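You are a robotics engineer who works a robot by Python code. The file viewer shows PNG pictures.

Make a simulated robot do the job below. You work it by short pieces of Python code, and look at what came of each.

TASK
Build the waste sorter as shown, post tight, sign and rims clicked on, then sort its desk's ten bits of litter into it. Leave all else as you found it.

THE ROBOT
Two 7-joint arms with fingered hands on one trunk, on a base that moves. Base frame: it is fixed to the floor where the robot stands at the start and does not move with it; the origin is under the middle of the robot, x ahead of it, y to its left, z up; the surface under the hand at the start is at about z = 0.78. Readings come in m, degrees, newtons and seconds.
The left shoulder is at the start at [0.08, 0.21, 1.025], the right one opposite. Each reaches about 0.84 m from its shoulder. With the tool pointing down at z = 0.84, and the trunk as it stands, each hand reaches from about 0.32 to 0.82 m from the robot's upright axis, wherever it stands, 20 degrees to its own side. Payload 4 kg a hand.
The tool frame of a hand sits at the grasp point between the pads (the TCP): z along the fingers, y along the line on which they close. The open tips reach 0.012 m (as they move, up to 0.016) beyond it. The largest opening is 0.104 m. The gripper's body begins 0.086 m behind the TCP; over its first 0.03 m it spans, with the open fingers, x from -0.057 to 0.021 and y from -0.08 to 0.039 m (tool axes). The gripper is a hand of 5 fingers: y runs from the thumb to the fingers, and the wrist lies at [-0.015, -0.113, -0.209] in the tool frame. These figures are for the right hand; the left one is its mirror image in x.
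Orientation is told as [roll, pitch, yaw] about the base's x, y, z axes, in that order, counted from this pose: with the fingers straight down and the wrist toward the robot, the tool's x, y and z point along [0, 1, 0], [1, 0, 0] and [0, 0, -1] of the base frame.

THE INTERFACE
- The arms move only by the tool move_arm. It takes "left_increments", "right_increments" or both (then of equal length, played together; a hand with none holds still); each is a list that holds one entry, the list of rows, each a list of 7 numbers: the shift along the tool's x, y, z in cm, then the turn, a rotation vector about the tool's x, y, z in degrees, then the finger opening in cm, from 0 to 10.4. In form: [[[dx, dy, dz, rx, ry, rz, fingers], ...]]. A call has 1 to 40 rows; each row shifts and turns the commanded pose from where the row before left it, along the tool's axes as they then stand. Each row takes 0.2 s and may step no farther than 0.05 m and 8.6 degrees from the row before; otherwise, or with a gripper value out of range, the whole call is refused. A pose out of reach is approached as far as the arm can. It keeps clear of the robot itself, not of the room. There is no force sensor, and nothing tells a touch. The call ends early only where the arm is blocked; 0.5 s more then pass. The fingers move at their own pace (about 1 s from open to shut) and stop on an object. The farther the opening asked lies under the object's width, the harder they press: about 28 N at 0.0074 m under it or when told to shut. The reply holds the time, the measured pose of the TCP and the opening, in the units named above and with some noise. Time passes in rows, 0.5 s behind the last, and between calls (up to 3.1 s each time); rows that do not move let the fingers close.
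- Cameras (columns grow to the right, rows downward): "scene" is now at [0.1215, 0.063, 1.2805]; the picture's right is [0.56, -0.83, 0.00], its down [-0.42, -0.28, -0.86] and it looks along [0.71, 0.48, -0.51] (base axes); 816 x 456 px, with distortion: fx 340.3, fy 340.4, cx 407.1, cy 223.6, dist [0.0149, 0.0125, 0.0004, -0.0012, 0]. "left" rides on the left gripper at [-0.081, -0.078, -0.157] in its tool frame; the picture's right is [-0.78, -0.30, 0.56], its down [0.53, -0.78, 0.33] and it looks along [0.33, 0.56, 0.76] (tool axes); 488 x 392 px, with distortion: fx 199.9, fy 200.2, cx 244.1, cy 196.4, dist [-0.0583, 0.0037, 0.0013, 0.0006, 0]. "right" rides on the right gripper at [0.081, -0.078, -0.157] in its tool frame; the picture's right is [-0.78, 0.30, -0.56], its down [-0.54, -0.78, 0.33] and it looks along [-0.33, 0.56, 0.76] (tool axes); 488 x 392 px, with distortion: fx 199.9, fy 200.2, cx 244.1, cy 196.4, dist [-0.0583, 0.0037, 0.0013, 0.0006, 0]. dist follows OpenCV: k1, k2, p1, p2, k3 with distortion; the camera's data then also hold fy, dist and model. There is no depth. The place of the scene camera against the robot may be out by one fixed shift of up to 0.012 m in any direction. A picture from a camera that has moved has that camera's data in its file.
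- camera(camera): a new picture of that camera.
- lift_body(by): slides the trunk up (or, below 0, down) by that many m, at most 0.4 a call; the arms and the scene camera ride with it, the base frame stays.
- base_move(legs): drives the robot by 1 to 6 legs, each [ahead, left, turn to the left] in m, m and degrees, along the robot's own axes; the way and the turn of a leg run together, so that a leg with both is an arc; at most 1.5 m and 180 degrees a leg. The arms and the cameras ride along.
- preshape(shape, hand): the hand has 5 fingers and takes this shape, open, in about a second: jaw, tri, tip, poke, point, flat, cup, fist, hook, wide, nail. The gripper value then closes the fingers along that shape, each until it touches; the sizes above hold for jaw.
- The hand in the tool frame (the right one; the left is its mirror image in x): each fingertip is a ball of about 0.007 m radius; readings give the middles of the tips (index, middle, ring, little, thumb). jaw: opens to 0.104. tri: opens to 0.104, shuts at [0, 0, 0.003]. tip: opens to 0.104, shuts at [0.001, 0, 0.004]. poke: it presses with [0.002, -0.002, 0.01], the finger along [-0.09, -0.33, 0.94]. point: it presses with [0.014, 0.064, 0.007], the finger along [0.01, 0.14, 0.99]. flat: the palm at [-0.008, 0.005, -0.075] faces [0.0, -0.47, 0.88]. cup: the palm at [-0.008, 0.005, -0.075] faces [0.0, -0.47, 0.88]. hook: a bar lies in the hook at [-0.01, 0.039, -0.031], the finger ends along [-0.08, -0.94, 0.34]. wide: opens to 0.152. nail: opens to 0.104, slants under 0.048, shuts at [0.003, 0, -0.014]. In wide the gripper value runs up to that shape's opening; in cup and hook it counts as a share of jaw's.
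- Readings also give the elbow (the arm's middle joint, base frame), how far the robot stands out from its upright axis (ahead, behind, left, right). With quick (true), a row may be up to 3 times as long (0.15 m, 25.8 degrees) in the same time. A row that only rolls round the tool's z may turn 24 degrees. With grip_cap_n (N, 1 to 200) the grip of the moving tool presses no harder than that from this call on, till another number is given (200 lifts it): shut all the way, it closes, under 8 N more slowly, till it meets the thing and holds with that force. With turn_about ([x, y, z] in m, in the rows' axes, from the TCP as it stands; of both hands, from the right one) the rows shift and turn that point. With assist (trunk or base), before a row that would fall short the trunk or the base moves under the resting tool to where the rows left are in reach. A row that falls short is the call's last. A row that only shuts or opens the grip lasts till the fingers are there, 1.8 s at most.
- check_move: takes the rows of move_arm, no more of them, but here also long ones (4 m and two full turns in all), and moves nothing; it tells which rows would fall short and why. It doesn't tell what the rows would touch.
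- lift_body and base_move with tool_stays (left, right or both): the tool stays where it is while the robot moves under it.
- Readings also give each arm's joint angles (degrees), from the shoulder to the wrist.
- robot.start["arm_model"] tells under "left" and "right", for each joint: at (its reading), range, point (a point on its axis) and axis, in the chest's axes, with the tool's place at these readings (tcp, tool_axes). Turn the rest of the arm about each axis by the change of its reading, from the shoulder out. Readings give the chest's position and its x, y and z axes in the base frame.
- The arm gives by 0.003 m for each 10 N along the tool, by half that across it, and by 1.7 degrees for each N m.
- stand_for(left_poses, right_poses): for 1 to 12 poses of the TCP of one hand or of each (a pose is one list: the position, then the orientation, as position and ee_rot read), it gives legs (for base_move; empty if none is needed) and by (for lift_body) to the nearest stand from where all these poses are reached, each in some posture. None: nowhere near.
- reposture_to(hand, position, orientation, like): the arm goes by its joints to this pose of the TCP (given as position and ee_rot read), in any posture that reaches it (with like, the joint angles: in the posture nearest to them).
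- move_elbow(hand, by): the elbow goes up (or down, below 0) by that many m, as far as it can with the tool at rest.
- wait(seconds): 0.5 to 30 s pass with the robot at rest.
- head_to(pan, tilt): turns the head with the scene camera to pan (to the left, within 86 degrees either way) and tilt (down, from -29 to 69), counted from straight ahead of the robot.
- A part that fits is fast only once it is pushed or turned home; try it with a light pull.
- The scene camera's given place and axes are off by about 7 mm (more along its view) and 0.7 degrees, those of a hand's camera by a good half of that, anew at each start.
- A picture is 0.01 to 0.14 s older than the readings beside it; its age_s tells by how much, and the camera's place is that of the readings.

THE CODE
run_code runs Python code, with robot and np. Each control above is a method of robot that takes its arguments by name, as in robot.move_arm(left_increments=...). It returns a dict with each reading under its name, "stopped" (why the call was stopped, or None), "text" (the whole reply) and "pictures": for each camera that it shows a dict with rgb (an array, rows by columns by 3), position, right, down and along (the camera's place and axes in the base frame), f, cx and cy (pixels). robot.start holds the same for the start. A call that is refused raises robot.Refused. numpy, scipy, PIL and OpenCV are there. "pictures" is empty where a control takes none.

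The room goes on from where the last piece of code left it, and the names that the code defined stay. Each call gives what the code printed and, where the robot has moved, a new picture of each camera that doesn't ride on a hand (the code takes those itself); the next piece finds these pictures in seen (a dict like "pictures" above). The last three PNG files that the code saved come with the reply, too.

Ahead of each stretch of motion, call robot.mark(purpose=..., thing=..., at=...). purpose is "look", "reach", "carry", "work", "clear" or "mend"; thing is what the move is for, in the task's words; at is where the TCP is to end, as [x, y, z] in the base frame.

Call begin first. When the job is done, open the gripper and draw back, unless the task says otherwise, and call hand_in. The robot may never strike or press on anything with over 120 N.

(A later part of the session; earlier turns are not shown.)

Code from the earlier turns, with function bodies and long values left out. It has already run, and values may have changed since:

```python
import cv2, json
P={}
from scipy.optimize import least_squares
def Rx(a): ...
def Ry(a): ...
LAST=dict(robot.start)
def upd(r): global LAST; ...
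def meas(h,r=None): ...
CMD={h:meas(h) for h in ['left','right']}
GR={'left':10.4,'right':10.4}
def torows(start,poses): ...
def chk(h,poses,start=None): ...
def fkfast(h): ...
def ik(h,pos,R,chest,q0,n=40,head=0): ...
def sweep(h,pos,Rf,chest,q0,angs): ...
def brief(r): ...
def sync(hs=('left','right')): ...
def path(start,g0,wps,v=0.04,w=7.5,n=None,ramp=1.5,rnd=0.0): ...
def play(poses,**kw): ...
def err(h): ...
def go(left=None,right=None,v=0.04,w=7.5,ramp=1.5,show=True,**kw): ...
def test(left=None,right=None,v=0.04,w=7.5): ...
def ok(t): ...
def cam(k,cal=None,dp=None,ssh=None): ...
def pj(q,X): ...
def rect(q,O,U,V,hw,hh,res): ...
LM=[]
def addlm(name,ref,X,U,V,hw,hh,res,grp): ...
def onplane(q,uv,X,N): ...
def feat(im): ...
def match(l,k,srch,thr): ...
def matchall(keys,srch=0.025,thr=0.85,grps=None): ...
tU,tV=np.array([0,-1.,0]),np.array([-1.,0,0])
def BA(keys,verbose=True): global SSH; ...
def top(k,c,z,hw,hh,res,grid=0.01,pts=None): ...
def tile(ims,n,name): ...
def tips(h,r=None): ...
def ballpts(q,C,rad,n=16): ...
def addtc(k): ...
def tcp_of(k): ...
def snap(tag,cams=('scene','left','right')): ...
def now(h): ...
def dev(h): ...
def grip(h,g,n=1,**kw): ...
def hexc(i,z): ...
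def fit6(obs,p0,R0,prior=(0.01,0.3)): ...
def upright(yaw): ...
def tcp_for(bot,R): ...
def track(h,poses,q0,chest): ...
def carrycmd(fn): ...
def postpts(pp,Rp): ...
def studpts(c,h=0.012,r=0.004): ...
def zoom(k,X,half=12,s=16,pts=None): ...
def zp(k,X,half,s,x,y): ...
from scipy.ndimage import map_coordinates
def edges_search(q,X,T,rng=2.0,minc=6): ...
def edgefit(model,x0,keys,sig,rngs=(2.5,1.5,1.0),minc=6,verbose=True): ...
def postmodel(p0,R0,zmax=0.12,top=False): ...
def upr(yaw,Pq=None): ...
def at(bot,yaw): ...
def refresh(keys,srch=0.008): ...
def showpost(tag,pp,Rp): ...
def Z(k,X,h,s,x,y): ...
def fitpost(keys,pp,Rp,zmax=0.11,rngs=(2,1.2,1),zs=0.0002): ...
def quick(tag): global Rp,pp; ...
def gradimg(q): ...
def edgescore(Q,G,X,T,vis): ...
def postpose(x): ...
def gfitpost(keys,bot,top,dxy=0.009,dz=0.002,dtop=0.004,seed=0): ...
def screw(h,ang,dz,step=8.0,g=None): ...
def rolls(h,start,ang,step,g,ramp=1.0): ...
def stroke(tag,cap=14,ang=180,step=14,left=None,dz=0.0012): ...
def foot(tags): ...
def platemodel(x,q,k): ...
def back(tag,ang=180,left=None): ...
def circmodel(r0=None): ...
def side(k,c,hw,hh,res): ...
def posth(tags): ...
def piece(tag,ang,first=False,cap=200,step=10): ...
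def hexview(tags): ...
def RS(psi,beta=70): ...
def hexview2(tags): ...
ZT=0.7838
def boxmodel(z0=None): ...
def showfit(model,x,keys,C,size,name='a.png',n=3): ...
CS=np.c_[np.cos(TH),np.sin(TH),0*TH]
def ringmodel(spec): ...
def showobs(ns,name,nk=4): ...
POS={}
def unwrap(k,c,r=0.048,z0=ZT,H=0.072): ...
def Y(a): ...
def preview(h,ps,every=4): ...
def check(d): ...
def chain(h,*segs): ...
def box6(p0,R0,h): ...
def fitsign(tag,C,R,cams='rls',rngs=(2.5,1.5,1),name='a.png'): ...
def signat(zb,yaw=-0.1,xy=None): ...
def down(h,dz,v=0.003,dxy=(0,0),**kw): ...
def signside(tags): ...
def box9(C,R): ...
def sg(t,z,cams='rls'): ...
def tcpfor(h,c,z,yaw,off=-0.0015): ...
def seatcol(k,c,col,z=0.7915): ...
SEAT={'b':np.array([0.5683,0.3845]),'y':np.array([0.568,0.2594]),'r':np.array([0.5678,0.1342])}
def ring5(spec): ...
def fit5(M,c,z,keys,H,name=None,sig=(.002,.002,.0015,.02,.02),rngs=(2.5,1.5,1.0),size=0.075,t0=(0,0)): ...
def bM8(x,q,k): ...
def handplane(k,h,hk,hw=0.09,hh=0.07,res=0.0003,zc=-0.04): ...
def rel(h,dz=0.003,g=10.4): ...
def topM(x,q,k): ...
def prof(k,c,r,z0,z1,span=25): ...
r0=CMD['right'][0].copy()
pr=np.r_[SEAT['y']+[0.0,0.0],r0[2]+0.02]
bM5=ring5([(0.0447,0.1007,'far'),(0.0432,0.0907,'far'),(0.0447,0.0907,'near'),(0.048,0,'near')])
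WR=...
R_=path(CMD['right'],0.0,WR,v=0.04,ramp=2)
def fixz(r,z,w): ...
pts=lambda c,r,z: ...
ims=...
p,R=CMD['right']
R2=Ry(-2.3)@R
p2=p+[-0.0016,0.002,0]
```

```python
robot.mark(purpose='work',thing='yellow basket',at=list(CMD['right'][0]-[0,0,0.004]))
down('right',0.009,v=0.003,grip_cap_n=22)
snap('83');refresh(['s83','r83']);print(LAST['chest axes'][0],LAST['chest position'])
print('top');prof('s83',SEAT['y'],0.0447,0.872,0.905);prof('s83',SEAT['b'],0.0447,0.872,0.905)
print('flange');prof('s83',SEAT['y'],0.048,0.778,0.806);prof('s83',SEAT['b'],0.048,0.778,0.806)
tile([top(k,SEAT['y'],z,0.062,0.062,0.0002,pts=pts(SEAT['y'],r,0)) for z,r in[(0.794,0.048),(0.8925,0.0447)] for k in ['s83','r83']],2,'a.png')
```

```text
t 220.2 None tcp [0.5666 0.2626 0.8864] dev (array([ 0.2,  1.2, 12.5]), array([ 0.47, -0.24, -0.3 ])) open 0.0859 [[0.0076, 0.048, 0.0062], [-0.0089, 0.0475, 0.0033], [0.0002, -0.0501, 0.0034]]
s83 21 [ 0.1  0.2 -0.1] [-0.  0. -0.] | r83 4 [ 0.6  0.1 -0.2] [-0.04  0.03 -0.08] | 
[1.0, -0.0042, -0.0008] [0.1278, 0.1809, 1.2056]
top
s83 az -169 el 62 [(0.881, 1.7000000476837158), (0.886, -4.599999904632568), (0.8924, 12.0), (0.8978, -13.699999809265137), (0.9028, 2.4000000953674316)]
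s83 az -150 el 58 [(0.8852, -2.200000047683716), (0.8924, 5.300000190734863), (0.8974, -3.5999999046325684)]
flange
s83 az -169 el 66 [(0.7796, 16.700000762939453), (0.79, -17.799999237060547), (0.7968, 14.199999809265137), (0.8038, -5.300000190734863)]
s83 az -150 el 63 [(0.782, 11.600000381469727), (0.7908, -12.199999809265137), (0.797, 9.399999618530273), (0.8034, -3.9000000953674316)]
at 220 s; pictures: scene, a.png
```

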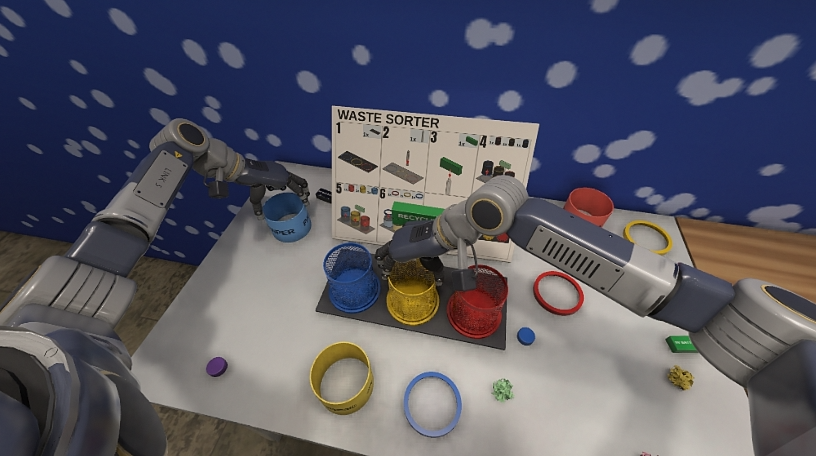

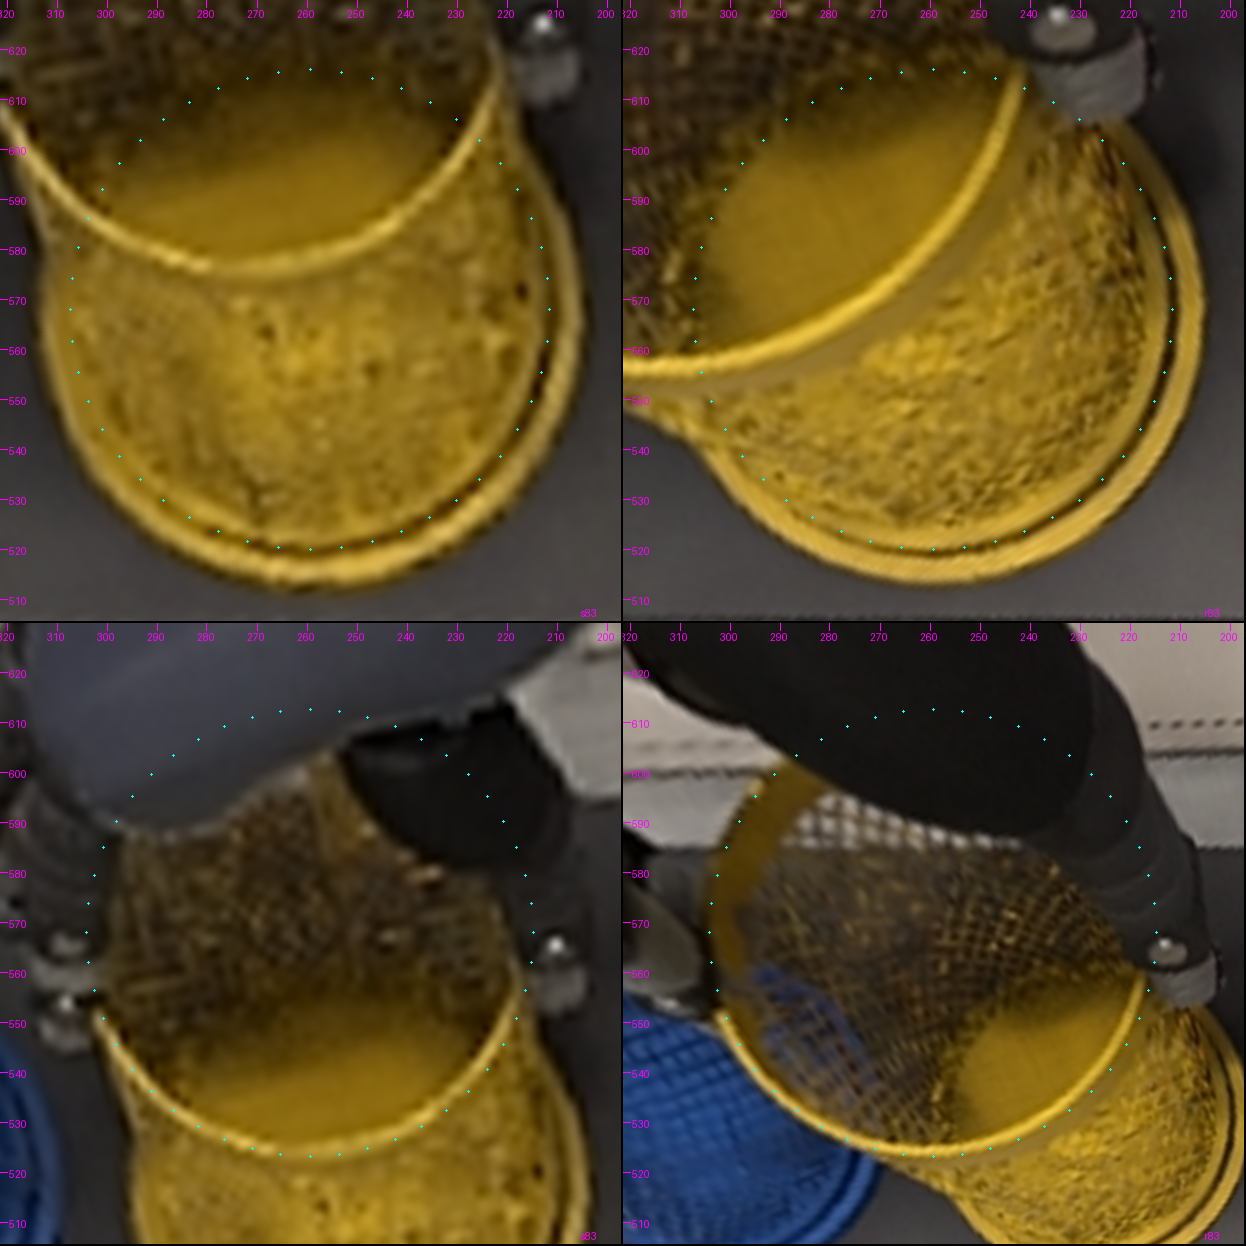

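```python
from scipy.ndimage import gaussian_filter
def sweep(k1,k2,c,hw=0.03,zs=np.arange(0.770,0.795,0.0005)):
    out=[]
    for z in zs:
        a=[rect(cam(k),np.array([c[0],c[1],z]),tU,tV,hw,hw,0.0006)[0].astype(float).mean(2) for k in(k1,k2)]
        a=[gaussian_filter(x,2)-gaussian_filter(x,10) for x in a];a=[x[10:-10,10:-10]-x[10:-10,10:-10].mean() for x in a]
        out.append((a[0]*a[1]).sum()/np.sqrt((a[0]**2).sum()*(a[1]**2).sum()))
    j=np.argmax(out);return round(zs[j],4),round(out[j],2)
for k1,k2,cs in [('l76','r76',[(0.47,0.25),(0.46,0.2),(0.47,0.3)]),('l78','s78',[(0.6,0.52),(0.58,0.6),(0.64,0.5)]),('l74','s74',[(0.46,0.45),(0.39,0.48),(0.55,0.5)]),('r74','s74',[(0.4,-0.03),(0.46,0.14)]),('l79','s79',[(0.6,0.52),(0.58,0.6)])]:
    print(k1,k2,[sweep(k1,k2,c) for c in cs])
print('rim near edges');
for k in ['r74','r75','r76','l76','r78','l75']: prof(k,POS['brim'],0.049,0.772,0.80)
print('sleeve');
for k in ['r74','r75','r76','l75','l74','r81']: prof(k,POS['ysl'],0.048,0.772,0.79)
W=np.array([l['X'] for l in LM if l['grp']=='wall']);print(W.round(4))
```

```text
l76 r76 [(np.float64(0.7805), np.float64(0.46)), (np.float64(0.7845), np.float64(0.48)), (np.float64(0.7735), np.float64(0.44))]
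l78 s78 [(np.float64(0.789), np.float64(-0.06)), (np.float64(0.785), np.float64(0.18)), (np.float64(0.7785), np.float64(0.14))]
l74 s74 [(np.float64(0.779), np.float64(0.26)), (np.float64(0.7815), np.float64(0.27)), (np.float64(0.774), np.float64(0.15))]
r74 s74 [(np.float64(0.77), np.float64(0.18)), (np.float64(0.786), np.float64(0.51))]
l79 s79 [(np.float64(0.7875), np.float64(-0.02)), (np.float64(0.775), np.float64(0.15))]
rim near edges
r74 az -94 el 51 [(0.7756, 2.5999999046325684), (0.7798, -31.0), (0.7836, 4.199999809265137), (0.7916, 17.299999237060547), (0.7952, -2.0999999046325684), (0.797, -2.5)]
r75 az -93 el 48 [(0.7774, 2.299999952316284), (0.7806, -40.0), (0.7836, 5.5), (0.7874, 1.7000000476837158), (0.7922, 18.5), (0.7954, -1.7999999523162842), (0.7974, -4.0)]
r76 az -50 el 77 [(0.7766, -13.399999618530273), (0.7874, 15.800000190734863), (0.7948, -1.600000023841858)]
l76 az 71 el 55 [(0.7822, -29.299999237060547), (0.7864, 3.9000000953674316), (0.7934, 17.200000762939453)]
r78 az -97 el 31 [(0.7758, 2.0999999046325684), (0.78, -30.299999237060547), (0.7844, 4.0), (0.7912, 11.0), (0.796, 23.899999618530273), (0.7998, -2.9000000953674316)]
l75 az 91 el 33 []
sleeve
r74 az -92 el 37 [(0.7728, -2.4000000953674316), (0.7768, -1.7999999523162842), (0.782, -29.600000381469727), (0.785, 5.300000190734863), (0.7888, 2.299999952316284)]
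r75 az -92 el 34 [(0.7728, -2.4000000953674316), (0.775, -2.299999952316284), (0.777, -2.0), (0.7818, -32.70000076293945), (0.7846, 5.400000095367432)]
r76 az -73 el 54 [(0.773, -2.5999999046325684), (0.782, -22.700000762939453), (0.7854, 3.5999999046325684)]
l75 az 91 el 48 [(0.778, -13.0), (0.7824, 2.0999999046325684), (0.7856, 2.0999999046325684), (0.7892, 2.4000000953674316)]
l74 az 92 el 51 [(0.7772, -11.300000190734863), (0.786, 2.0)]
r81 az -59 el 62 [(0.7818, -15.300000190734863), (0.7868, 1.899999976158142)]
[[ 0.9397  0.7589  1.0798]
 [ 0.9398  0.849   1.0763]
 [ 0.95    0.5825  1.0309]
 [ 0.9399  0.4455  1.1094]
 [ 0.9399  0.9974  1.1267]
 [ 0.9401  0.6163  1.2436]
 [ 0.9399  0.724   1.2533]
 [ 0.9394  0.9169  1.2582]
 [ 0.9395  0.9956  0.9917]
 [ 0.9389  1.033   1.2127]
 [ 0.95    1.2572  1.2683]
 [ 0.9393  0.1892  1.1669]
 [ 0.9388  0.0409  1.1052]
 [ 0.9402  0.1947  1.2547]
 [ 0.9381  0.0154  1.2304]
 [ 0.9388  0.0421  1.106 ]
 [ 0.95   -0.0852  1.152 ]
 [ 0.95   -0.2667  1.1594]
 [ 0.938  -0.2196  1.0993]
 [ 0.9377 -0.1413  0.9668]
 [ 0.9381 -0.0722  0.932 ]
 [ 0.9384 -0.4215  0.9402]
 [ 0.9363 -0.6529  1.0236]
 [ 0.95   -0.3695  1.1527]
 [ 0.9345 -0.9028  1.0966]
 [ 0.9374 -0.5663  0.9465]]
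at 220 s; pictures: none, as the robot has not moved
```

```python
ZT0=ZT;ZD=0.7805
def Yl(yaw,lean=0,pitch=0):
    """lean about the closing axis: + moves the wrist to tool +x ; pitch about tool x: + moves the wrist to the thumb side"""
    return Y(yaw)@Ry(-lean)@Rx(-pitch)
print((Yl(0,20)@[0,0,-1]).round(2),(Yl(0,0,20)@[0,0,-1]).round(2),Y(0)[:,0])
def probe(h,p,R,via=None):
    ps=path(CMD[h],GR[h],(via or [])+[(np.array(p),R)],v=0.04)
    tr=track(h,ps,LAST[h+'_joint angles'],np.array(LAST['chest position']));q,e,pts=tr[-1]
    print(np.round(p,3),q.round(),round(e,4),'elb',pts[3].round(2),'wr',pts[5].round(2),end=' ');return check({h:ps})
for yaw,lean in [(45,20),(60,25),(50,15),(-50,-15),(-50,0)]: print(yaw,lean,end=': ');probe('right',np.r_[POS['rsl'],0.853],Yl(yaw,lean),[(np.array([0.56,0.05,0.95]),Y(60))])
for yaw,lean in [(-20,0),(0,0),(-40,-10)]: print(yaw,lean,end=': ');probe('right',np.r_[POS['yrim'],0.792],Yl(yaw,lean),[(np.array([0.56,0.05,0.95]),Y(60))])
for yaw in [-90,-80,-100]: print(yaw,end=': ');probe('left',np.r_[POS['ysl'],0.853],Yl(yaw),[(np.r_[SEAT['b'],0.92],Y(-48))])
for yaw in [-90,-120]: print(yaw,end=': ');probe('left',np.r_[POS['brim'],0.792],Yl(yaw),[(np.r_[SEAT['y'],0.92],Y(-90))])
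print(robot.start['arm_model']['left'])
```

```text
[0.   0.34 0.94] [-0.34  0.    0.94] [0. 1. 0.]
45 20: [ 0.864 -0.1    0.853] [ 27.  70. -73.  30.  83. -42. -58.] 0.0001 elb [ 0.45 -0.17  1.1 ] wr [ 0.74 -0.14  1.05] 17 every row is in reach
60 25: [ 0.864 -0.1    0.853] [ 27.  69. -69.  27.  93. -46. -84.] 0.0001 elb [ 0.44 -0.17  1.09] wr [ 0.74 -0.16  1.05] 17 every row is in reach
50 15: [ 0.864 -0.1    0.853] [ 21.  72. -68.  16.  94. -50. -74.] 0.0 elb [ 0.46 -0.15  1.11] wr [ 0.76 -0.16  1.06] 17 every row is in reach
-50 -15: [ 0.864 -0.1    0.853] [ 21.  65. -67.  38.  25. -58.  80.] 0.0 elb [ 0.45 -0.14  1.07] wr [ 0.74 -0.06  1.05] 23 every row is in reach
-50 0: [ 0.864 -0.1    0.853] [  6.  74. -71.  13.  33. -61.  70.] 0.0001 elb [ 0.49 -0.08  1.12] wr [ 0.78 -0.02  1.06] 22 every row is in reach
-20 0: [ 0.84  -0.245  0.792] [ 27.  68. -71.  13.  60. -36.  11.] 0.0001 elb [ 0.44 -0.17  1.08] wr [ 0.73 -0.22  1.  ] 20 every row is in reach
0 0: [ 0.84  -0.245  0.792] [ 25.  70. -65.   2.  86. -37. -36.] 0.004 elb [ 0.45 -0.16  1.09] wr [ 0.72 -0.26  1.  ] 19 right hand would fall short: row 19 (row 19: joint 4 at its end (1 is at the shoulder); short by 0.004 m and 0.0 degrees; the last pose is in reach with the trunk moved by -0.05 m; with assist the robot looks for a place from which the rows are in reach)
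-40 -10: [ 0.84  -0.245  0.792] [ 30.  65. -69.  20.  45. -38.  44.] 0.0002 elb [ 0.43 -0.18  1.07] wr [ 0.72 -0.21  1.  ] 21 every row is in reach
-90: [0.387 0.341 0.853] [ 101.   45. -112.  123. -105.   81.  117.] 0.0 elb [0.15 0.6  1.  ] wr [0.4  0.45 1.06] 14 every row is in reach
-80: [0.387 0.341 0.853] [ 107.   46. -117.  126. -109.   76.  125.] 0.0001 elb [0.12 0.6  1.01] wr [0.38 0.46 1.06] 14 every row is in reach
-100: [0.387 0.341 0.853] [  94.   46. -108.  120. -101.   85.  111.] 0.0 elb [0.17 0.61 1.  ] wr [0.42 0.45 1.06] 16 every row is in reach
-90: [0.389 0.189 0.792] [  67.   36. -120.  113. -129.   61.  145.] 0.0 elb [0.26 0.57 0.97] wr [0.4 0.3 1. ] 17 every row is in reach
-120: [0.389 0.189 0.792] [  48.   40. -104.  103. -109.   73.  116.] 0.0 elb [0.32 0.55 0.98] wr [0.46 0.28 1.  ] 17 every row is in reach
{'at': [80.11, 63.88, -29.09, 109.2, 69.11, -115.31, 0.69], 'range': [[-107.0, 107.0], [-66.0, 124.0], [-147.0, 147.0], [2.0, 147.0], [-164.0, 164.0], [-115.0, 115.0], [-172.0, 172.0]], 'point': [[0.0781, 0.2077, 0.0707], [0.0782, 0.2079, 0.0007], [0.0921, 0.2876, -0.0388], [0.1138, 0.4676, -0.1465], [0.1517, 0.4477, -0.0583], [0.246, 0.4449, 0.1225], [0.2883, 0.4451, 0.0667]], 'axis': [[-0.0018, -0.0021, 1.0], [0.9851, -0.1717, 0.0014], [-0.1549, -0.8854, 0.4382], [0.8249, -0.36, -0.4358], [-0.4625, 0.0136, -0.8865], [-0.0095, -0.9999, -0.0103], [-0.6038, -0.0025, 0.7971]], 'slides': [False, False, False, False, False, False, False], 'tcp': [0.36, 0.4306, -0.0864], 'tool_axes': [[0.0, 1.0, 0.0031], [1.0, 0.0, 0.0025], [0.0025, 0.0031, -1.0]]}
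at 220 s; pictures: scene
```

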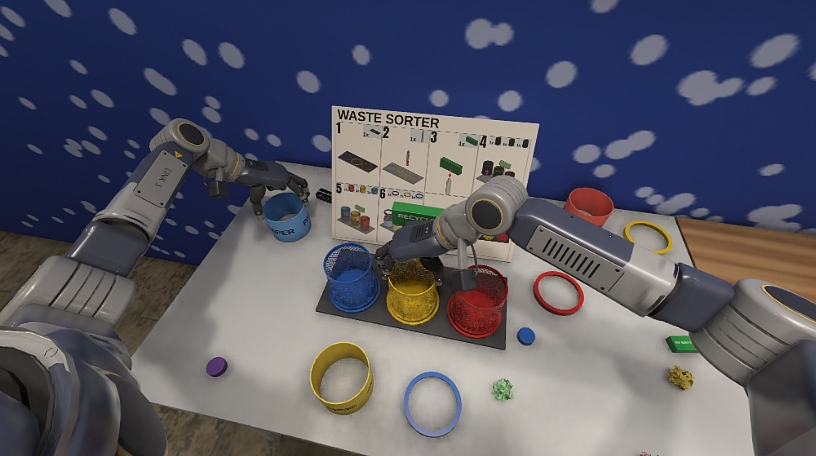

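```python
l0=CMD['left'][0].copy();r0=CMD['right'][0].copy();Rr0=CMD['right'][1]
RS=Yl(50,22)
pr=np.r_[POS['rsl']+[0.0,0.0005],0.878]
pl=np.r_[SEAT['b']+[0.0015,0.0035],l0[2]+0.1205]
r1=r0+[0.001,-0.001,0.011]
R_=chain('right',[(r0+[0,0,0.006],Rr0,0.0),(r1,Rr0,0.0),(r1,Rr0,10.4)],([(r1+[-0.003,0,0.035],None),(np.array([0.562,0.11,0.935]),Yl(75,4)),(np.array([0.70,-0.045,0.925]),Yl(57,15)),(pr+[-0.018,0.004,0.022],RS),(pr,RS)],dict(n=17)))
L_=[(l0,CMD['left'][1],0.0)]*3+path(CMD['left'],0.0,[(l0+[-0.005,-0.002,0.04],None),(np.array([0.635,0.53,l0[2]+0.125]),None),(pl+[0.006,0.018,0.018],None),(pl,None)],n=17)
if check({'left':L_,'right':R_}):
    for a,b in zip(L_,R_): print(np.round(a[0],3),round(np.linalg.norm(a[0][:2]-SEAT['b']),3),round(a[0][2]-l0[2]+ZD,3),np.round(b[0],3))
```

```text
20 every row is in reach
[0.705 0.594 0.853] 0.25 0.78 [0.566 0.261 0.88 ]
[0.705 0.594 0.853] 0.25 0.78 [0.567 0.26  0.885]
[0.705 0.594 0.853] 0.25 0.78 [0.567 0.26  0.885]
[0.705 0.594 0.861] 0.25 0.788 [0.566 0.26  0.897]
[0.702 0.593 0.882] 0.248 0.809 [0.564 0.251 0.925]
[0.698 0.59  0.902] 0.243 0.829 [0.563 0.213 0.931]
[0.689 0.584 0.921] 0.233 0.848 [0.562 0.175 0.933]
[0.679 0.575 0.937] 0.221 0.864 [0.562 0.137 0.935]
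[0.667 0.565 0.952] 0.206 0.879 [0.563 0.1   0.935]
[0.655 0.553 0.965] 0.19 0.892 [0.576 0.064 0.934]
[0.642 0.539 0.975] 0.171 0.902 [0.599 0.034 0.933]
[0.63  0.523 0.98 ] 0.151 0.907 [0.626 0.008 0.931]
[0.619 0.505 0.984] 0.131 0.911 [ 0.655 -0.016  0.929]
[0.61  0.486 0.986] 0.109 0.913 [ 0.687 -0.037  0.926]
[0.601 0.467 0.989] 0.088 0.916 [ 0.72  -0.055  0.923]
[0.592 0.447 0.99 ] 0.067 0.917 [ 0.755 -0.069  0.92 ]
[0.584 0.427 0.991] 0.046 0.918 [ 0.791 -0.081  0.915]
[0.576 0.407 0.992] 0.024 0.919 [ 0.826 -0.091  0.907]
[0.571 0.392 0.98 ] 0.008 0.907 [ 0.857 -0.098  0.889]
[0.57  0.388 0.974] 0.004 0.901 [ 0.864 -0.1    0.878]
at 220 s; pictures: scene
```

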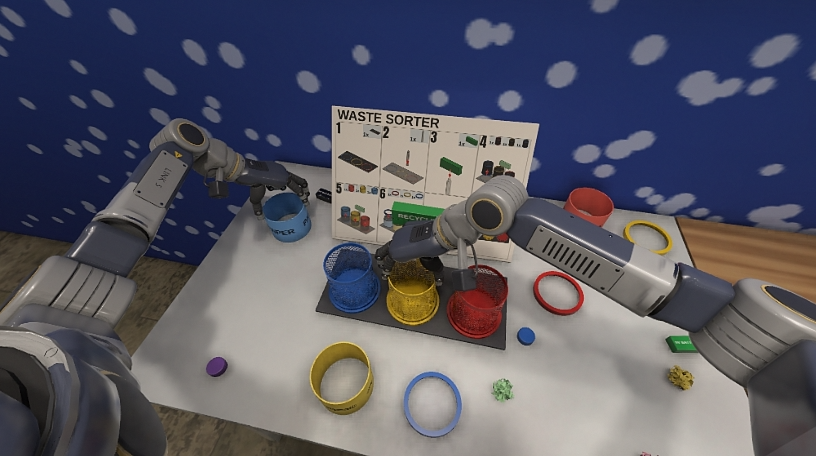

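```python
R_=chain('right',[(r0+[0,0,0.006],Rr0,0.0),(r1,Rr0,0.0),(r1,Rr0,10.4)],([(r1+[-0.003,0,0.045],None),(np.array([0.56,0.11,0.94]),Yl(77,4)),(np.array([0.70,-0.045,0.928]),Yl(57,15)),(pr+[-0.018,0.004,0.024],RS),(pr,RS)],dict(n=18,ramp=2)))
L_=[(l0,CMD['left'][1],0.0)]*3+path(CMD['left'],0.0,[(l0+[-0.005,-0.002,0.04],None),(np.array([0.635,0.53,l0[2]+0.125]),None),(pl+[0.006,0.018,0.018],None),(pl,None)],n=18,ramp=2)
if check({'left':L_,'right':R_}):
    robot.mark(purpose='clear',thing='yellow basket',at=list(r1))
    play({'right':R_[:3]})
    robot.mark(purpose='carry',thing='blue sleeve (left); right hand reaches for the red sleeve',at=list(pl))
    r=play({'left':L_[3:],'right':R_[3:]});brief(r)
    snap('84');refresh(['s84','l84','r84']);print(dev('left'),dev('right'))
    tile([P['l84']['rgb'],P['r84']['rgb']],2,'a.png')
```

```text
21 every row is in reach
t 230.5 stopped None | base [0.122, 0.1818, -0.4] chest z 1.2055
  left [0.5706, 0.3859, 0.9747] [0.3, 0.1, -48.2] open 0.0882 tri q [68.0, 58.6, -70.9, 110.9, -105.9, 80.7, 164.8] elb [0.2867, 0.6313, 1.0426]
  right [0.8625, -0.1008, 0.8802] [-22.0, 0.1, 50.1] open 0.0979 tri q [29.3, 70.8, -71.2, 35.3, 82.2, -45.6, -61.8] elb [0.4415, -0.1839, 1.1003]
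  * left joints allow a turn about the tool's z of [250.0, -30.0]
  * right joints allow a turn about the tool's z of [20.0, -20.0]
s84 20 [-0.   0.1 -0. ] [-0. -0.  0.] | l84 5 [ 0.2  0.6 -0.2] [0.03 0.01 0.06] | r84 few 0

(array([-0.4, -3.4,  0.5]), array([ 0.13, -0.15, -0.19])) (array([-0. , -1.4,  2.5]), array([-0.2 ,  0.16, -0.25]))
at 233 s; pictures: scene, a.png
```

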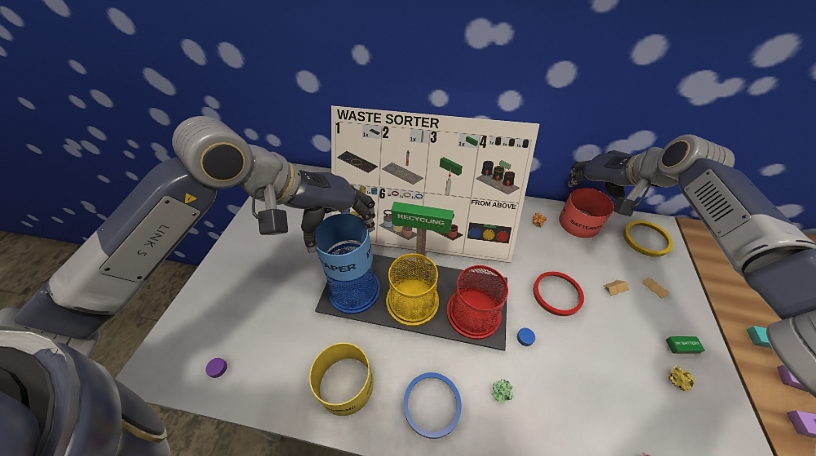

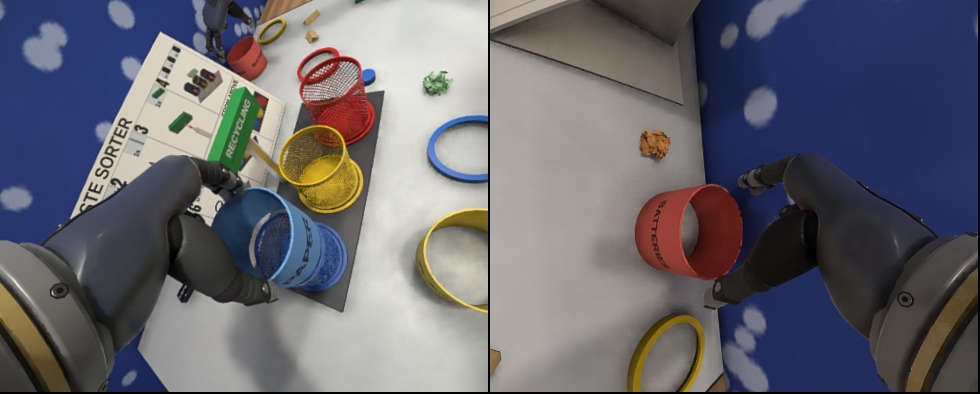

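```python
def slM(x,q,k): return ring5([(x[5],x[6],'far'),(x[5],0,'near'),(x[5]-0.0018,0,'far')])(x[:5],q,k)
def fitsl(c,z,ks,sig=(.002,.002,.001,.02,.02,.0003,.0005),rngs=(2.5,1.5,1)):
    x=edgefit(slM,np.r_[c,z,0,0,0.048,0.075],ks,sig,rngs=rngs);print('  foot',x[:3].round(4),'top',(x[:2]+.075*x[3:5]).round(4),'tilt',np.degrees(x[3:5]).round(2));ims=[]
    for k in ks:
        q=cam(k);X,T,V=slM(x,q,k);C=np.r_[x[:2],x[2]+.037];d=np.linalg.norm(C-q['position']);half=int(.068/d*q['f']*1.1)+3
        ims.append(zoom(k,C,half,max(1,int(280/half)),X[V]))
    return x,ims
xs,i1=fitsl(SEAT['b']+[0.001,0.001],0.902,['s84','l84'])
xr,i2=fitsl(POS['rsl'],ZD,['s84','r84'],sig=(.002,.002,.0005,.002,.002,.0003,.0005))
BT={}
for n in 'byr':
    x=edgefit(topM,np.r_[SEAT[n],0.8925,0.0447],['s78','l78','r78'] if n=='b' else ['s84','l84'],[.001,.001,.0005,.0003]);BT[n]=x[:2]
print(BT)
tile(i1+i2,2,'a.png')
```

```text
fit [0.5702 0.386  0.9005 0.0055 0.0184 0.0477 0.0743] sd [0.0002 0.0001 0.0004 0.0047 0.0027 0.0001 0.0003] {'s84': (62, 0.21), 'l84': (53, 0.15)}
  foot [0.5702 0.386  0.9005] top [0.5706 0.3874] tilt [0.31 1.05]
fit [ 0.8659 -0.1016  0.7801  0.0005  0.0004  0.0477  0.0744] sd [0.0002 0.0001 0.0003 0.0018 0.0016 0.0001 0.0002] {'s84': (63, 0.12), 'r84': (64, 0.11)}
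  foot [ 0.8659 -0.1016  0.7801] top [ 0.8659 -0.1016] tilt [0.03 0.02]
fit [0.568  0.3855 0.8929 0.0448] sd [0.0001 0.0001 0.0001 0.0001] {'s78': (69, 0.26), 'l78': (19, 0.22), 'r78': (66, 0.34)}
fit [0.5689 0.2586 0.8937 0.0448] sd [0.0001 0.0001 0.0002 0.0001] {'s84': (67, 0.23), 'l84': (66, 0.18)}
fit [0.5681 0.1332 0.8927 0.0449] sd [0.0001 0.0001 0.0002 0.0001] {'s84': (70, 0.21), 'l84': (67, 0.3)}
{'b': array([0.568 , 0.3855]), 'y': array([0.5689, 0.2586]), 'r': array([0.5681, 0.1332])}
at 233 s; pictures: a.png
```

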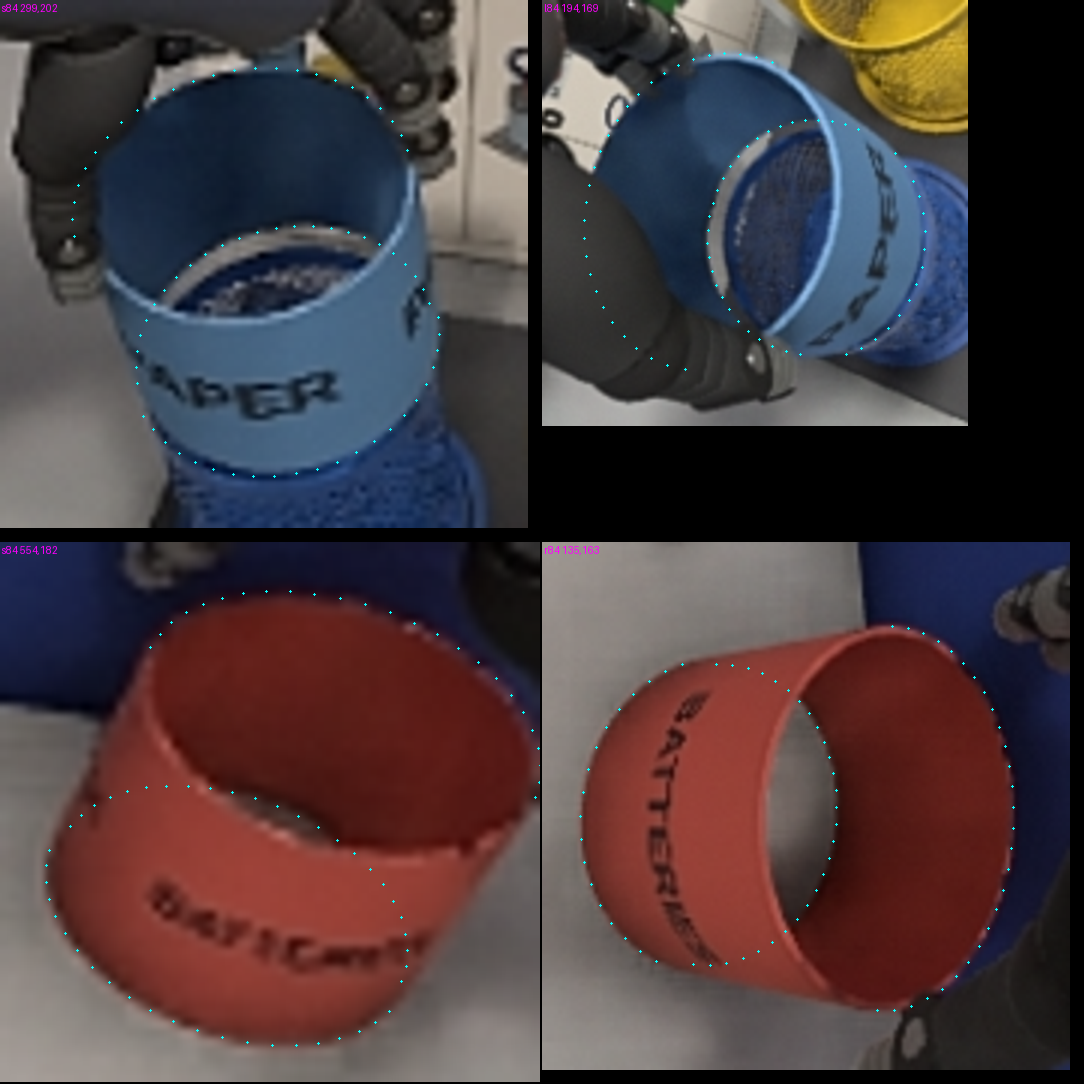

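```python
tile([top(k,BT['b'],0.8928,0.056,0.056,0.0002,pts=pts(BT['b'],0.0448,0)) for k in ['s84','l84']]+[top(k,BT['b'],0.9005,0.056,0.056,0.0002,pts=np.r_[pts(xs[:2],0.046,0),pts(xs[:2],0.0477,0)]) for k in ['s84','l84']],2,'a.png')
print(tcp_of('r84')[0],CMD['right'][0],tcp_of('l84')[0],CMD['left'][0])
```

```text
[ 0.8642 -0.1011  0.8805] [ 0.8642 -0.0996  0.878 ] [0.5694 0.3846 0.9745] [0.5698 0.388  0.974 ]
at 233 s; pictures: a.png
```

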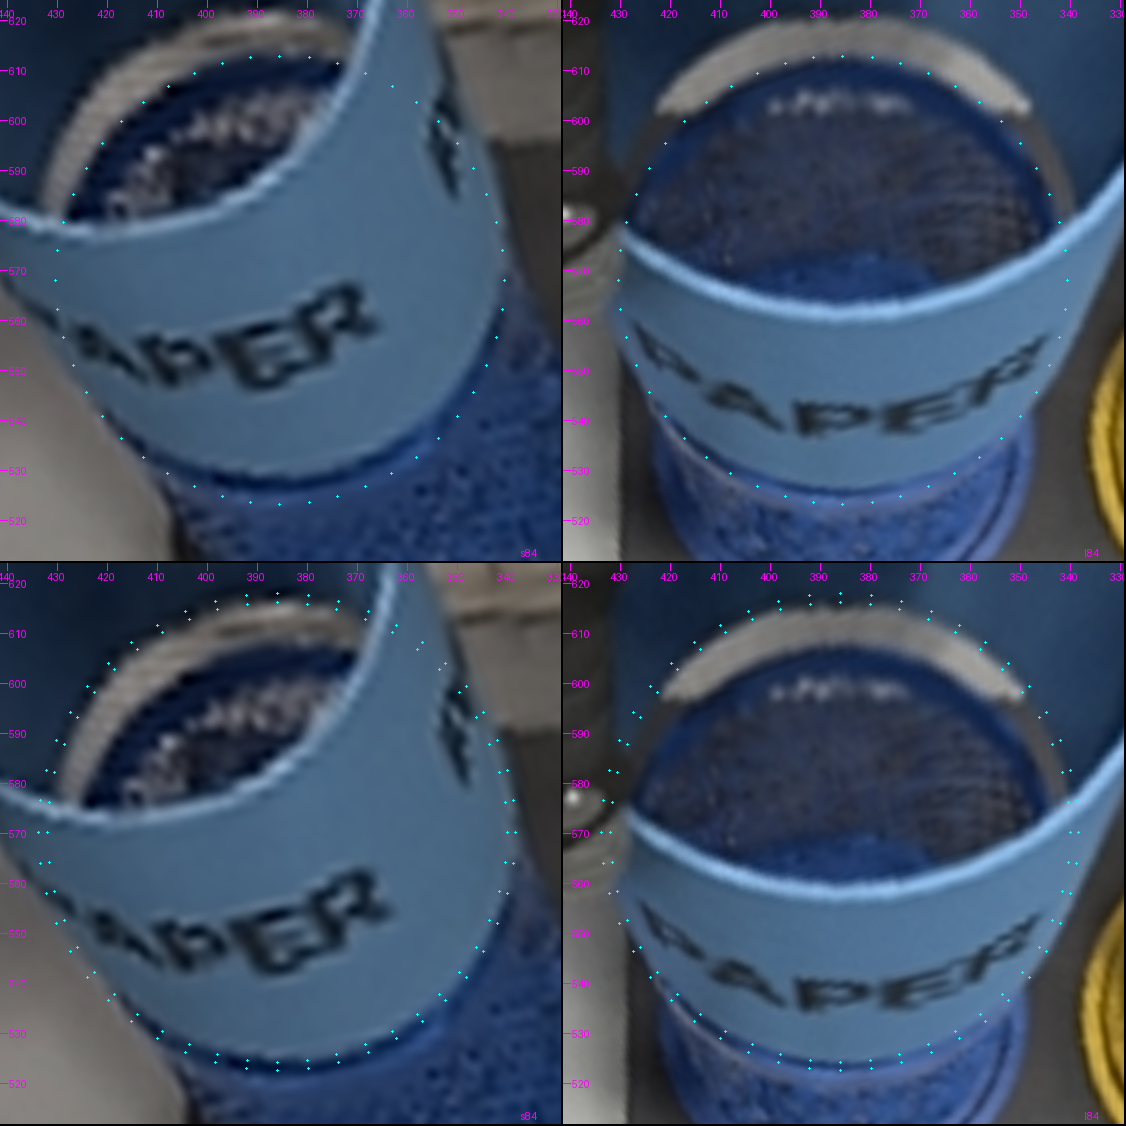

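```python
l0,Rl0=CMD['left'];Rl1=Rx(0.7)@Rl0;l1=l0+[-0.002,-0.0014,0]
pr=CMD['right'][0]+[0.001,0.0002,-0.030]
L_=chain('left',([(l1-[0,0,0.003],Rl1),(l1-[0,0,0.016],Rl1)],dict(n=5,ramp=1)))
R_=chain('right',([(pr,None)],dict(n=5)),0.0)
robot.mark(purpose='carry',thing='blue sleeve (left); right hand grasps the red sleeve',at=list(l1-[0,0,0.016]))
r=play({'left':L_,'right':R_},grip_cap_n=14);brief(r);print(r['left_fingertips'],r['right_fingertips'])
snap('85');refresh(['s85','l85']);print(dev('left'),dev('right'))
xs,i1=fitsl(BT['b'],0.885,['s85','l85'])
xr,i2=fitsl(xr[:2],ZD,['s85','r85'],sig=(.002,.002,.0005,.02,.02,.0003,.0005))
tile(i1+i2,2,'a.png')
```

```text
t 235.6 stopped None | base [0.122, 0.1818, -0.4] chest z 1.2049
  left [0.5664, 0.3832, 0.961] [0.7, 1.1, -48.2] open 0.0867 tri q [68.5, 57.2, -73.4, 111.3, -108.4, 79.9, 164.8] elb [0.2813, 0.6311, 1.0408]
  right [0.865, -0.1011, 0.8502] [-22.0, 0.2, 49.8] open 0.0932 tri q [27.1, 68.8, -71.6, 30.3, 85.1, -42.5, -66.5] elb [0.4396, -0.1728, 1.0904]
  * left joints allow a turn about the tool's z of [260.0, -30.0]
  * right joints allow a turn about the tool's z of [10.0, -10.0]
[[-0.0094, 0.0512, 0.0039], [0.0094, 0.0526, 0.0043], [0.025, -0.0037, -0.0656], [0.0366, -0.0064, -0.0705], [-0.0001, -0.0498, 0.0023]] [[0.0085, 0.0553, 0.004], [-0.0098, 0.0532, 0.004], [-0.0246, -0.0066, -0.0561], [-0.0364, -0.0078, -0.0622], [-0.0005, -0.0549, 0.0027]]
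s85 22 [-0.1  0.1  0.1] [-0.    0.01 -0.01] | l85 6 [ 0.1 -0.4 -0.2] [-0.    0.01 -0.02] | 
(array([-1.9, -2.5,  3.7]), array([ 0.54,  0.33, -0.04])) (array([-1. , -3.3,  2.6]), array([-0.09,  0.13, -0.25]))
fit [0.5654 0.3873 0.8872 0.0885 0.0144 0.0474 0.0755] sd [0.0002 0.0001 0.0004 0.0049 0.0038 0.0001 0.0003] {'s85': (59, 0.22), 'l85': (53, 0.2)}
  foot [0.5654 0.3873 0.8872] top [0.5721 0.3883] tilt [5.07 0.82]
fit [ 0.8661 -0.1048  0.7796 -0.0008  0.0011  0.0478  0.074 ] sd [0.0003 0.0001 0.0003 0.0042 0.0046 0.0001 0.0002] {'s85': (48, 0.14), 'r85': (44, 0.11)}
  foot [ 0.8661 -0.1048  0.7796] top [ 0.8661 -0.1047] tilt [-0.04  0.06]
at 236 s; pictures: scene, a.png
```

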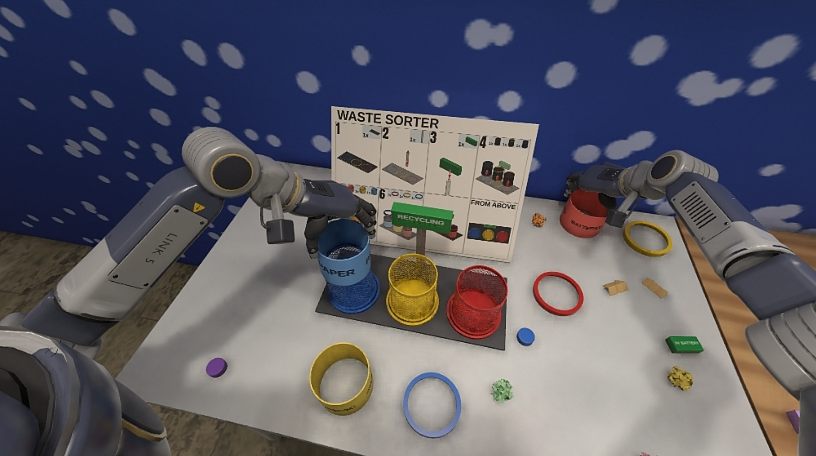

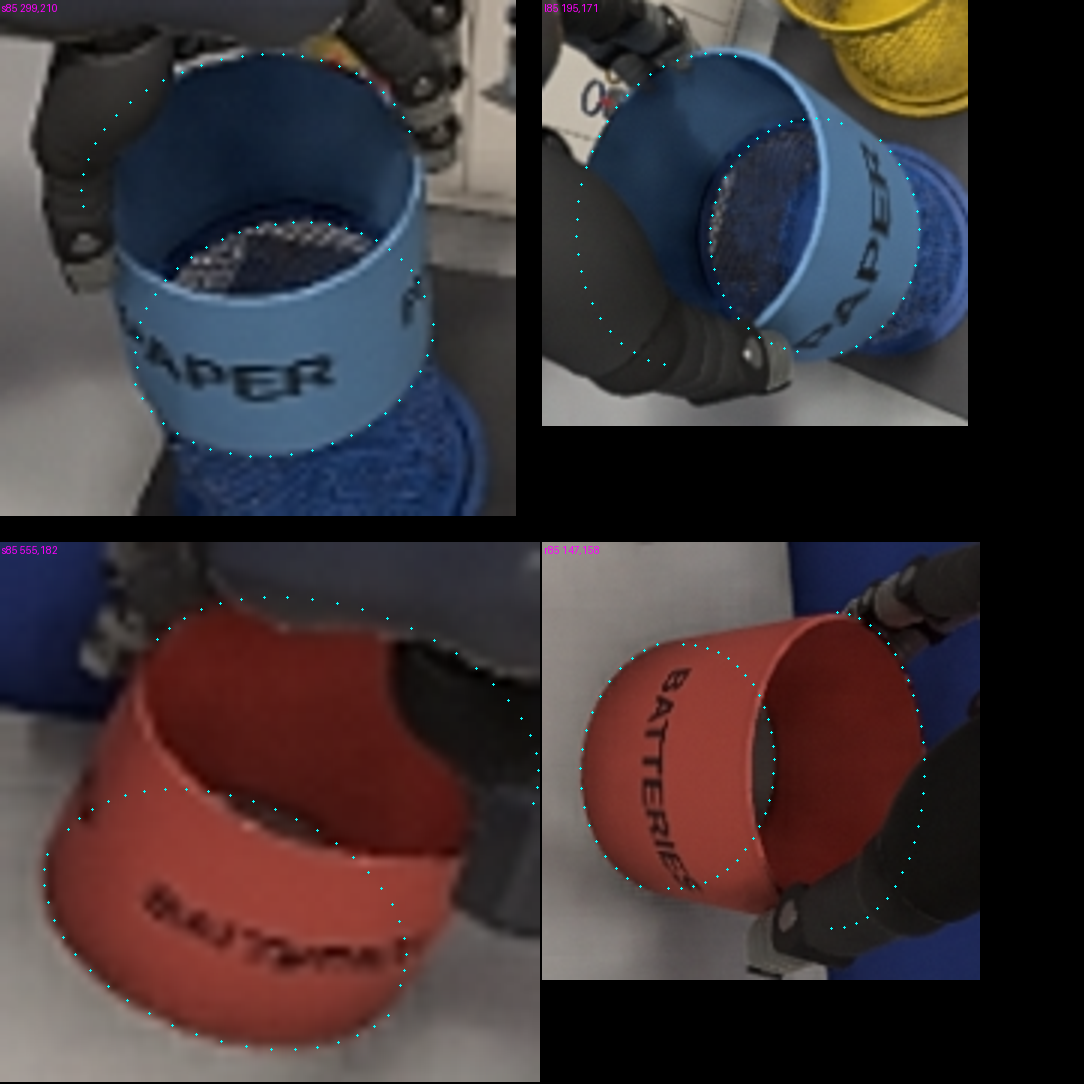

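```python
def slM2(x,q,k):
    X,T,V=ring5([(0.0477,0.0743,'far'),(0.0477,0,'near'),(0.0477,0.0743,'near')])(x[:5],q,k);return X,T,V
def ridge(k,c,z,r=0.0469,a0=100,a1=260,w=0.005):
    """bright top edge of a tube: radial offset by angle"""
    q=cam(k);im=q['rgb'].astype(np.float32).sum(2);out=[]
    for a in np.radians(np.arange(a0,a1+1,5)):
        rr=np.linspace(r-w,r+w,51);X=np.c_[c[0]+rr*np.cos(a),c[1]+rr*np.sin(a),np.full(51,z)];uv=pj(q,X)
        v=map_coordinates(im,[uv[:,1],uv[:,0]],order=3,mode='nearest');j=np.argmax(v)
        if 3<j<47 and v[j]-max(v[0],v[-1])>25: out.append((k,uv[j]))
    return out
for t,z in [('84',0.9748),('85',0.9615)]:
    obs=ridge('s'+t,(0.569,0.386),z,a0=130,a1=280)+ridge('l'+t,(0.569,0.386),z,a0=130,a1=300)
    Q={k:cam(k) for k in ['s'+t,'l'+t]};th=np.linspace(0,2*np.pi,1440)
    bo={}
    for k in Q:
        X,T,V=ring5([(0.0477,0,'near')])(np.r_[(0.5702,0.386,0.9005) if t=='84' else (0.5654,0.3873,0.8872),0,0],Q[k],k);m,n,g,gm=edges_search(Q[k],X,T,1.5,6);obs+= [(k+'b',u) for u in m[g&V]]
    def f(x):
        R=cv2.Rodrigues(np.array([-x[4],x[3],0.]))[0];e=[];C={}
        for k in Q:
            C[k]=pj(Q[k],x[:3]+np.c_[0.0469*np.cos(th),0.0469*np.sin(th),np.full(1440,0.0743)]@R.T);C[k+'b']=pj(Q[k],x[:3]+np.c_[0.0477*np.cos(th),0.0477*np.sin(th),np.zeros(1440)]@R.T)
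        return np.array([np.linalg.norm(C[k]-u,axis=1).min() for k,u in obs])
    s=least_squares(f,[0.568,0.386,z-0.0743,0.001,0.001],loss='soft_l1',f_scale=0.3,x_scale=[.001]*3+[.01]*2,diff_step=None);x=s.x
    print(t,len(obs),x[:3].round(4),np.degrees(x[3:]).round(2),'top',(x[:2]+.0743*x[3:]).round(4),np.median(s.fun))
tile([zoom(k,np.array([0.568,0.386,0.90]),h,s) for k,h,s in [('s84',48,6),('s85',48,6),('l84',72,4),('l85',72,4)]],2,'a.png')
```

```text
84 87 [0.5702 0.3865 0.8994] [2.16 0.13] top [0.573  0.3867] 0.2418630854190449
85 74 [0.5654 0.3882 0.8888] [ 4.18 -2.23] top [0.5708 0.3853] 0.10366545420061282
at 236 s; pictures: a.png
```

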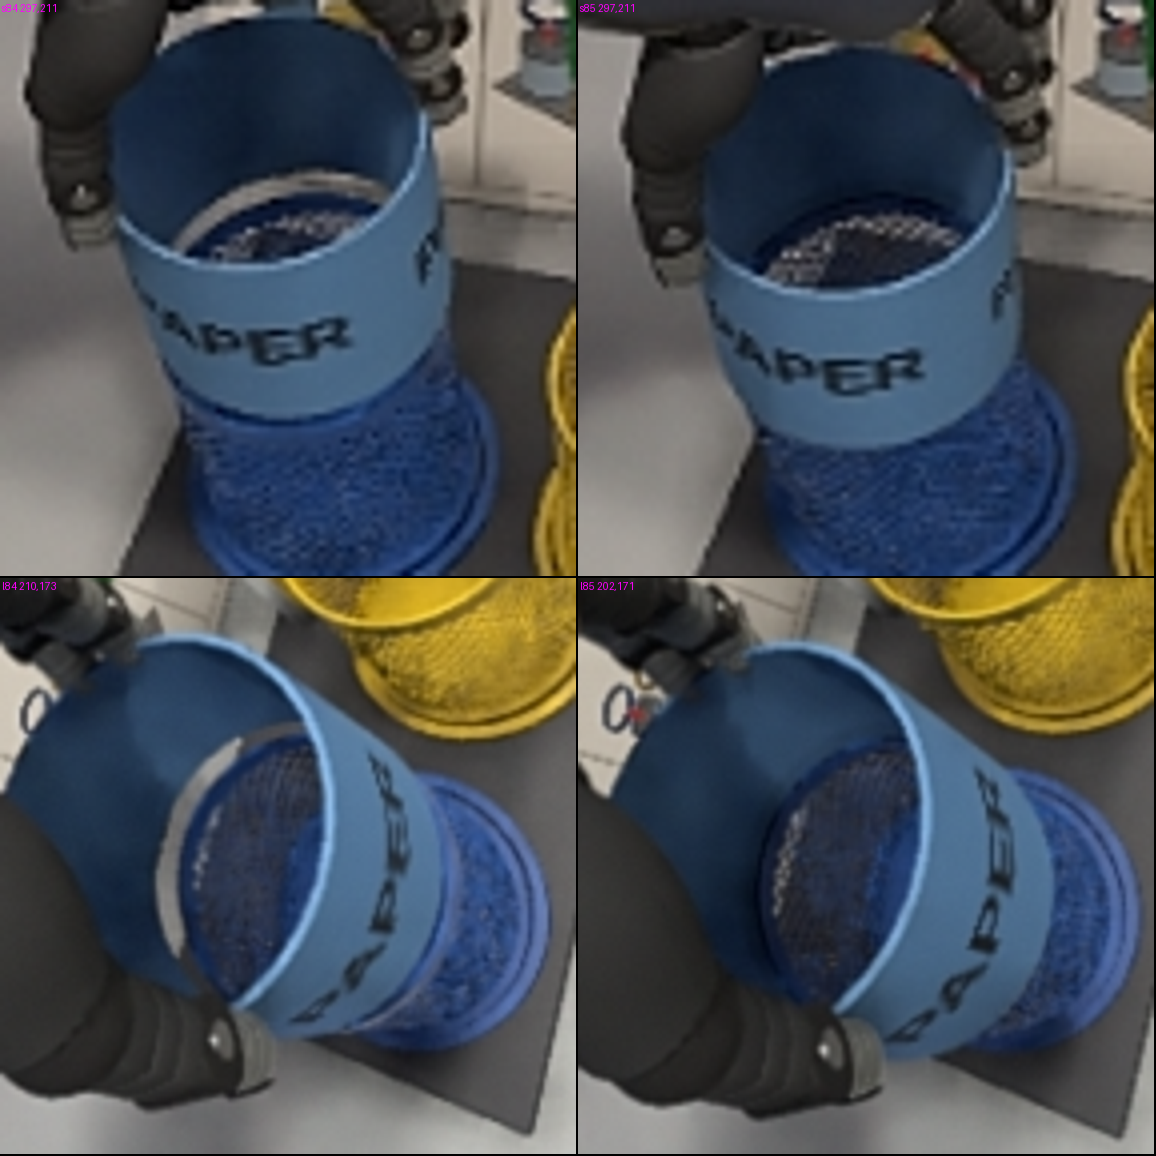

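```python
def bright(im,g=0.6): return (255*(im/255.)**g).astype(np.uint8)
tile([bright(top(k,BT['b'],0.8928,0.056,0.056,0.0002,pts=pts(BT['b'],0.0448,0))) for k in ['s84','s85','l84','l85']],2,'a.png')
tile([bright(top(k,SEAT['b'],0.796,0.06,0.06,0.0002,pts=pts(BT['b'],0.048,0))) for k in ['s84','s85','l84','l85']],2,'b.png')
```

```text
at 236 s; pictures: a.png, b.png
```

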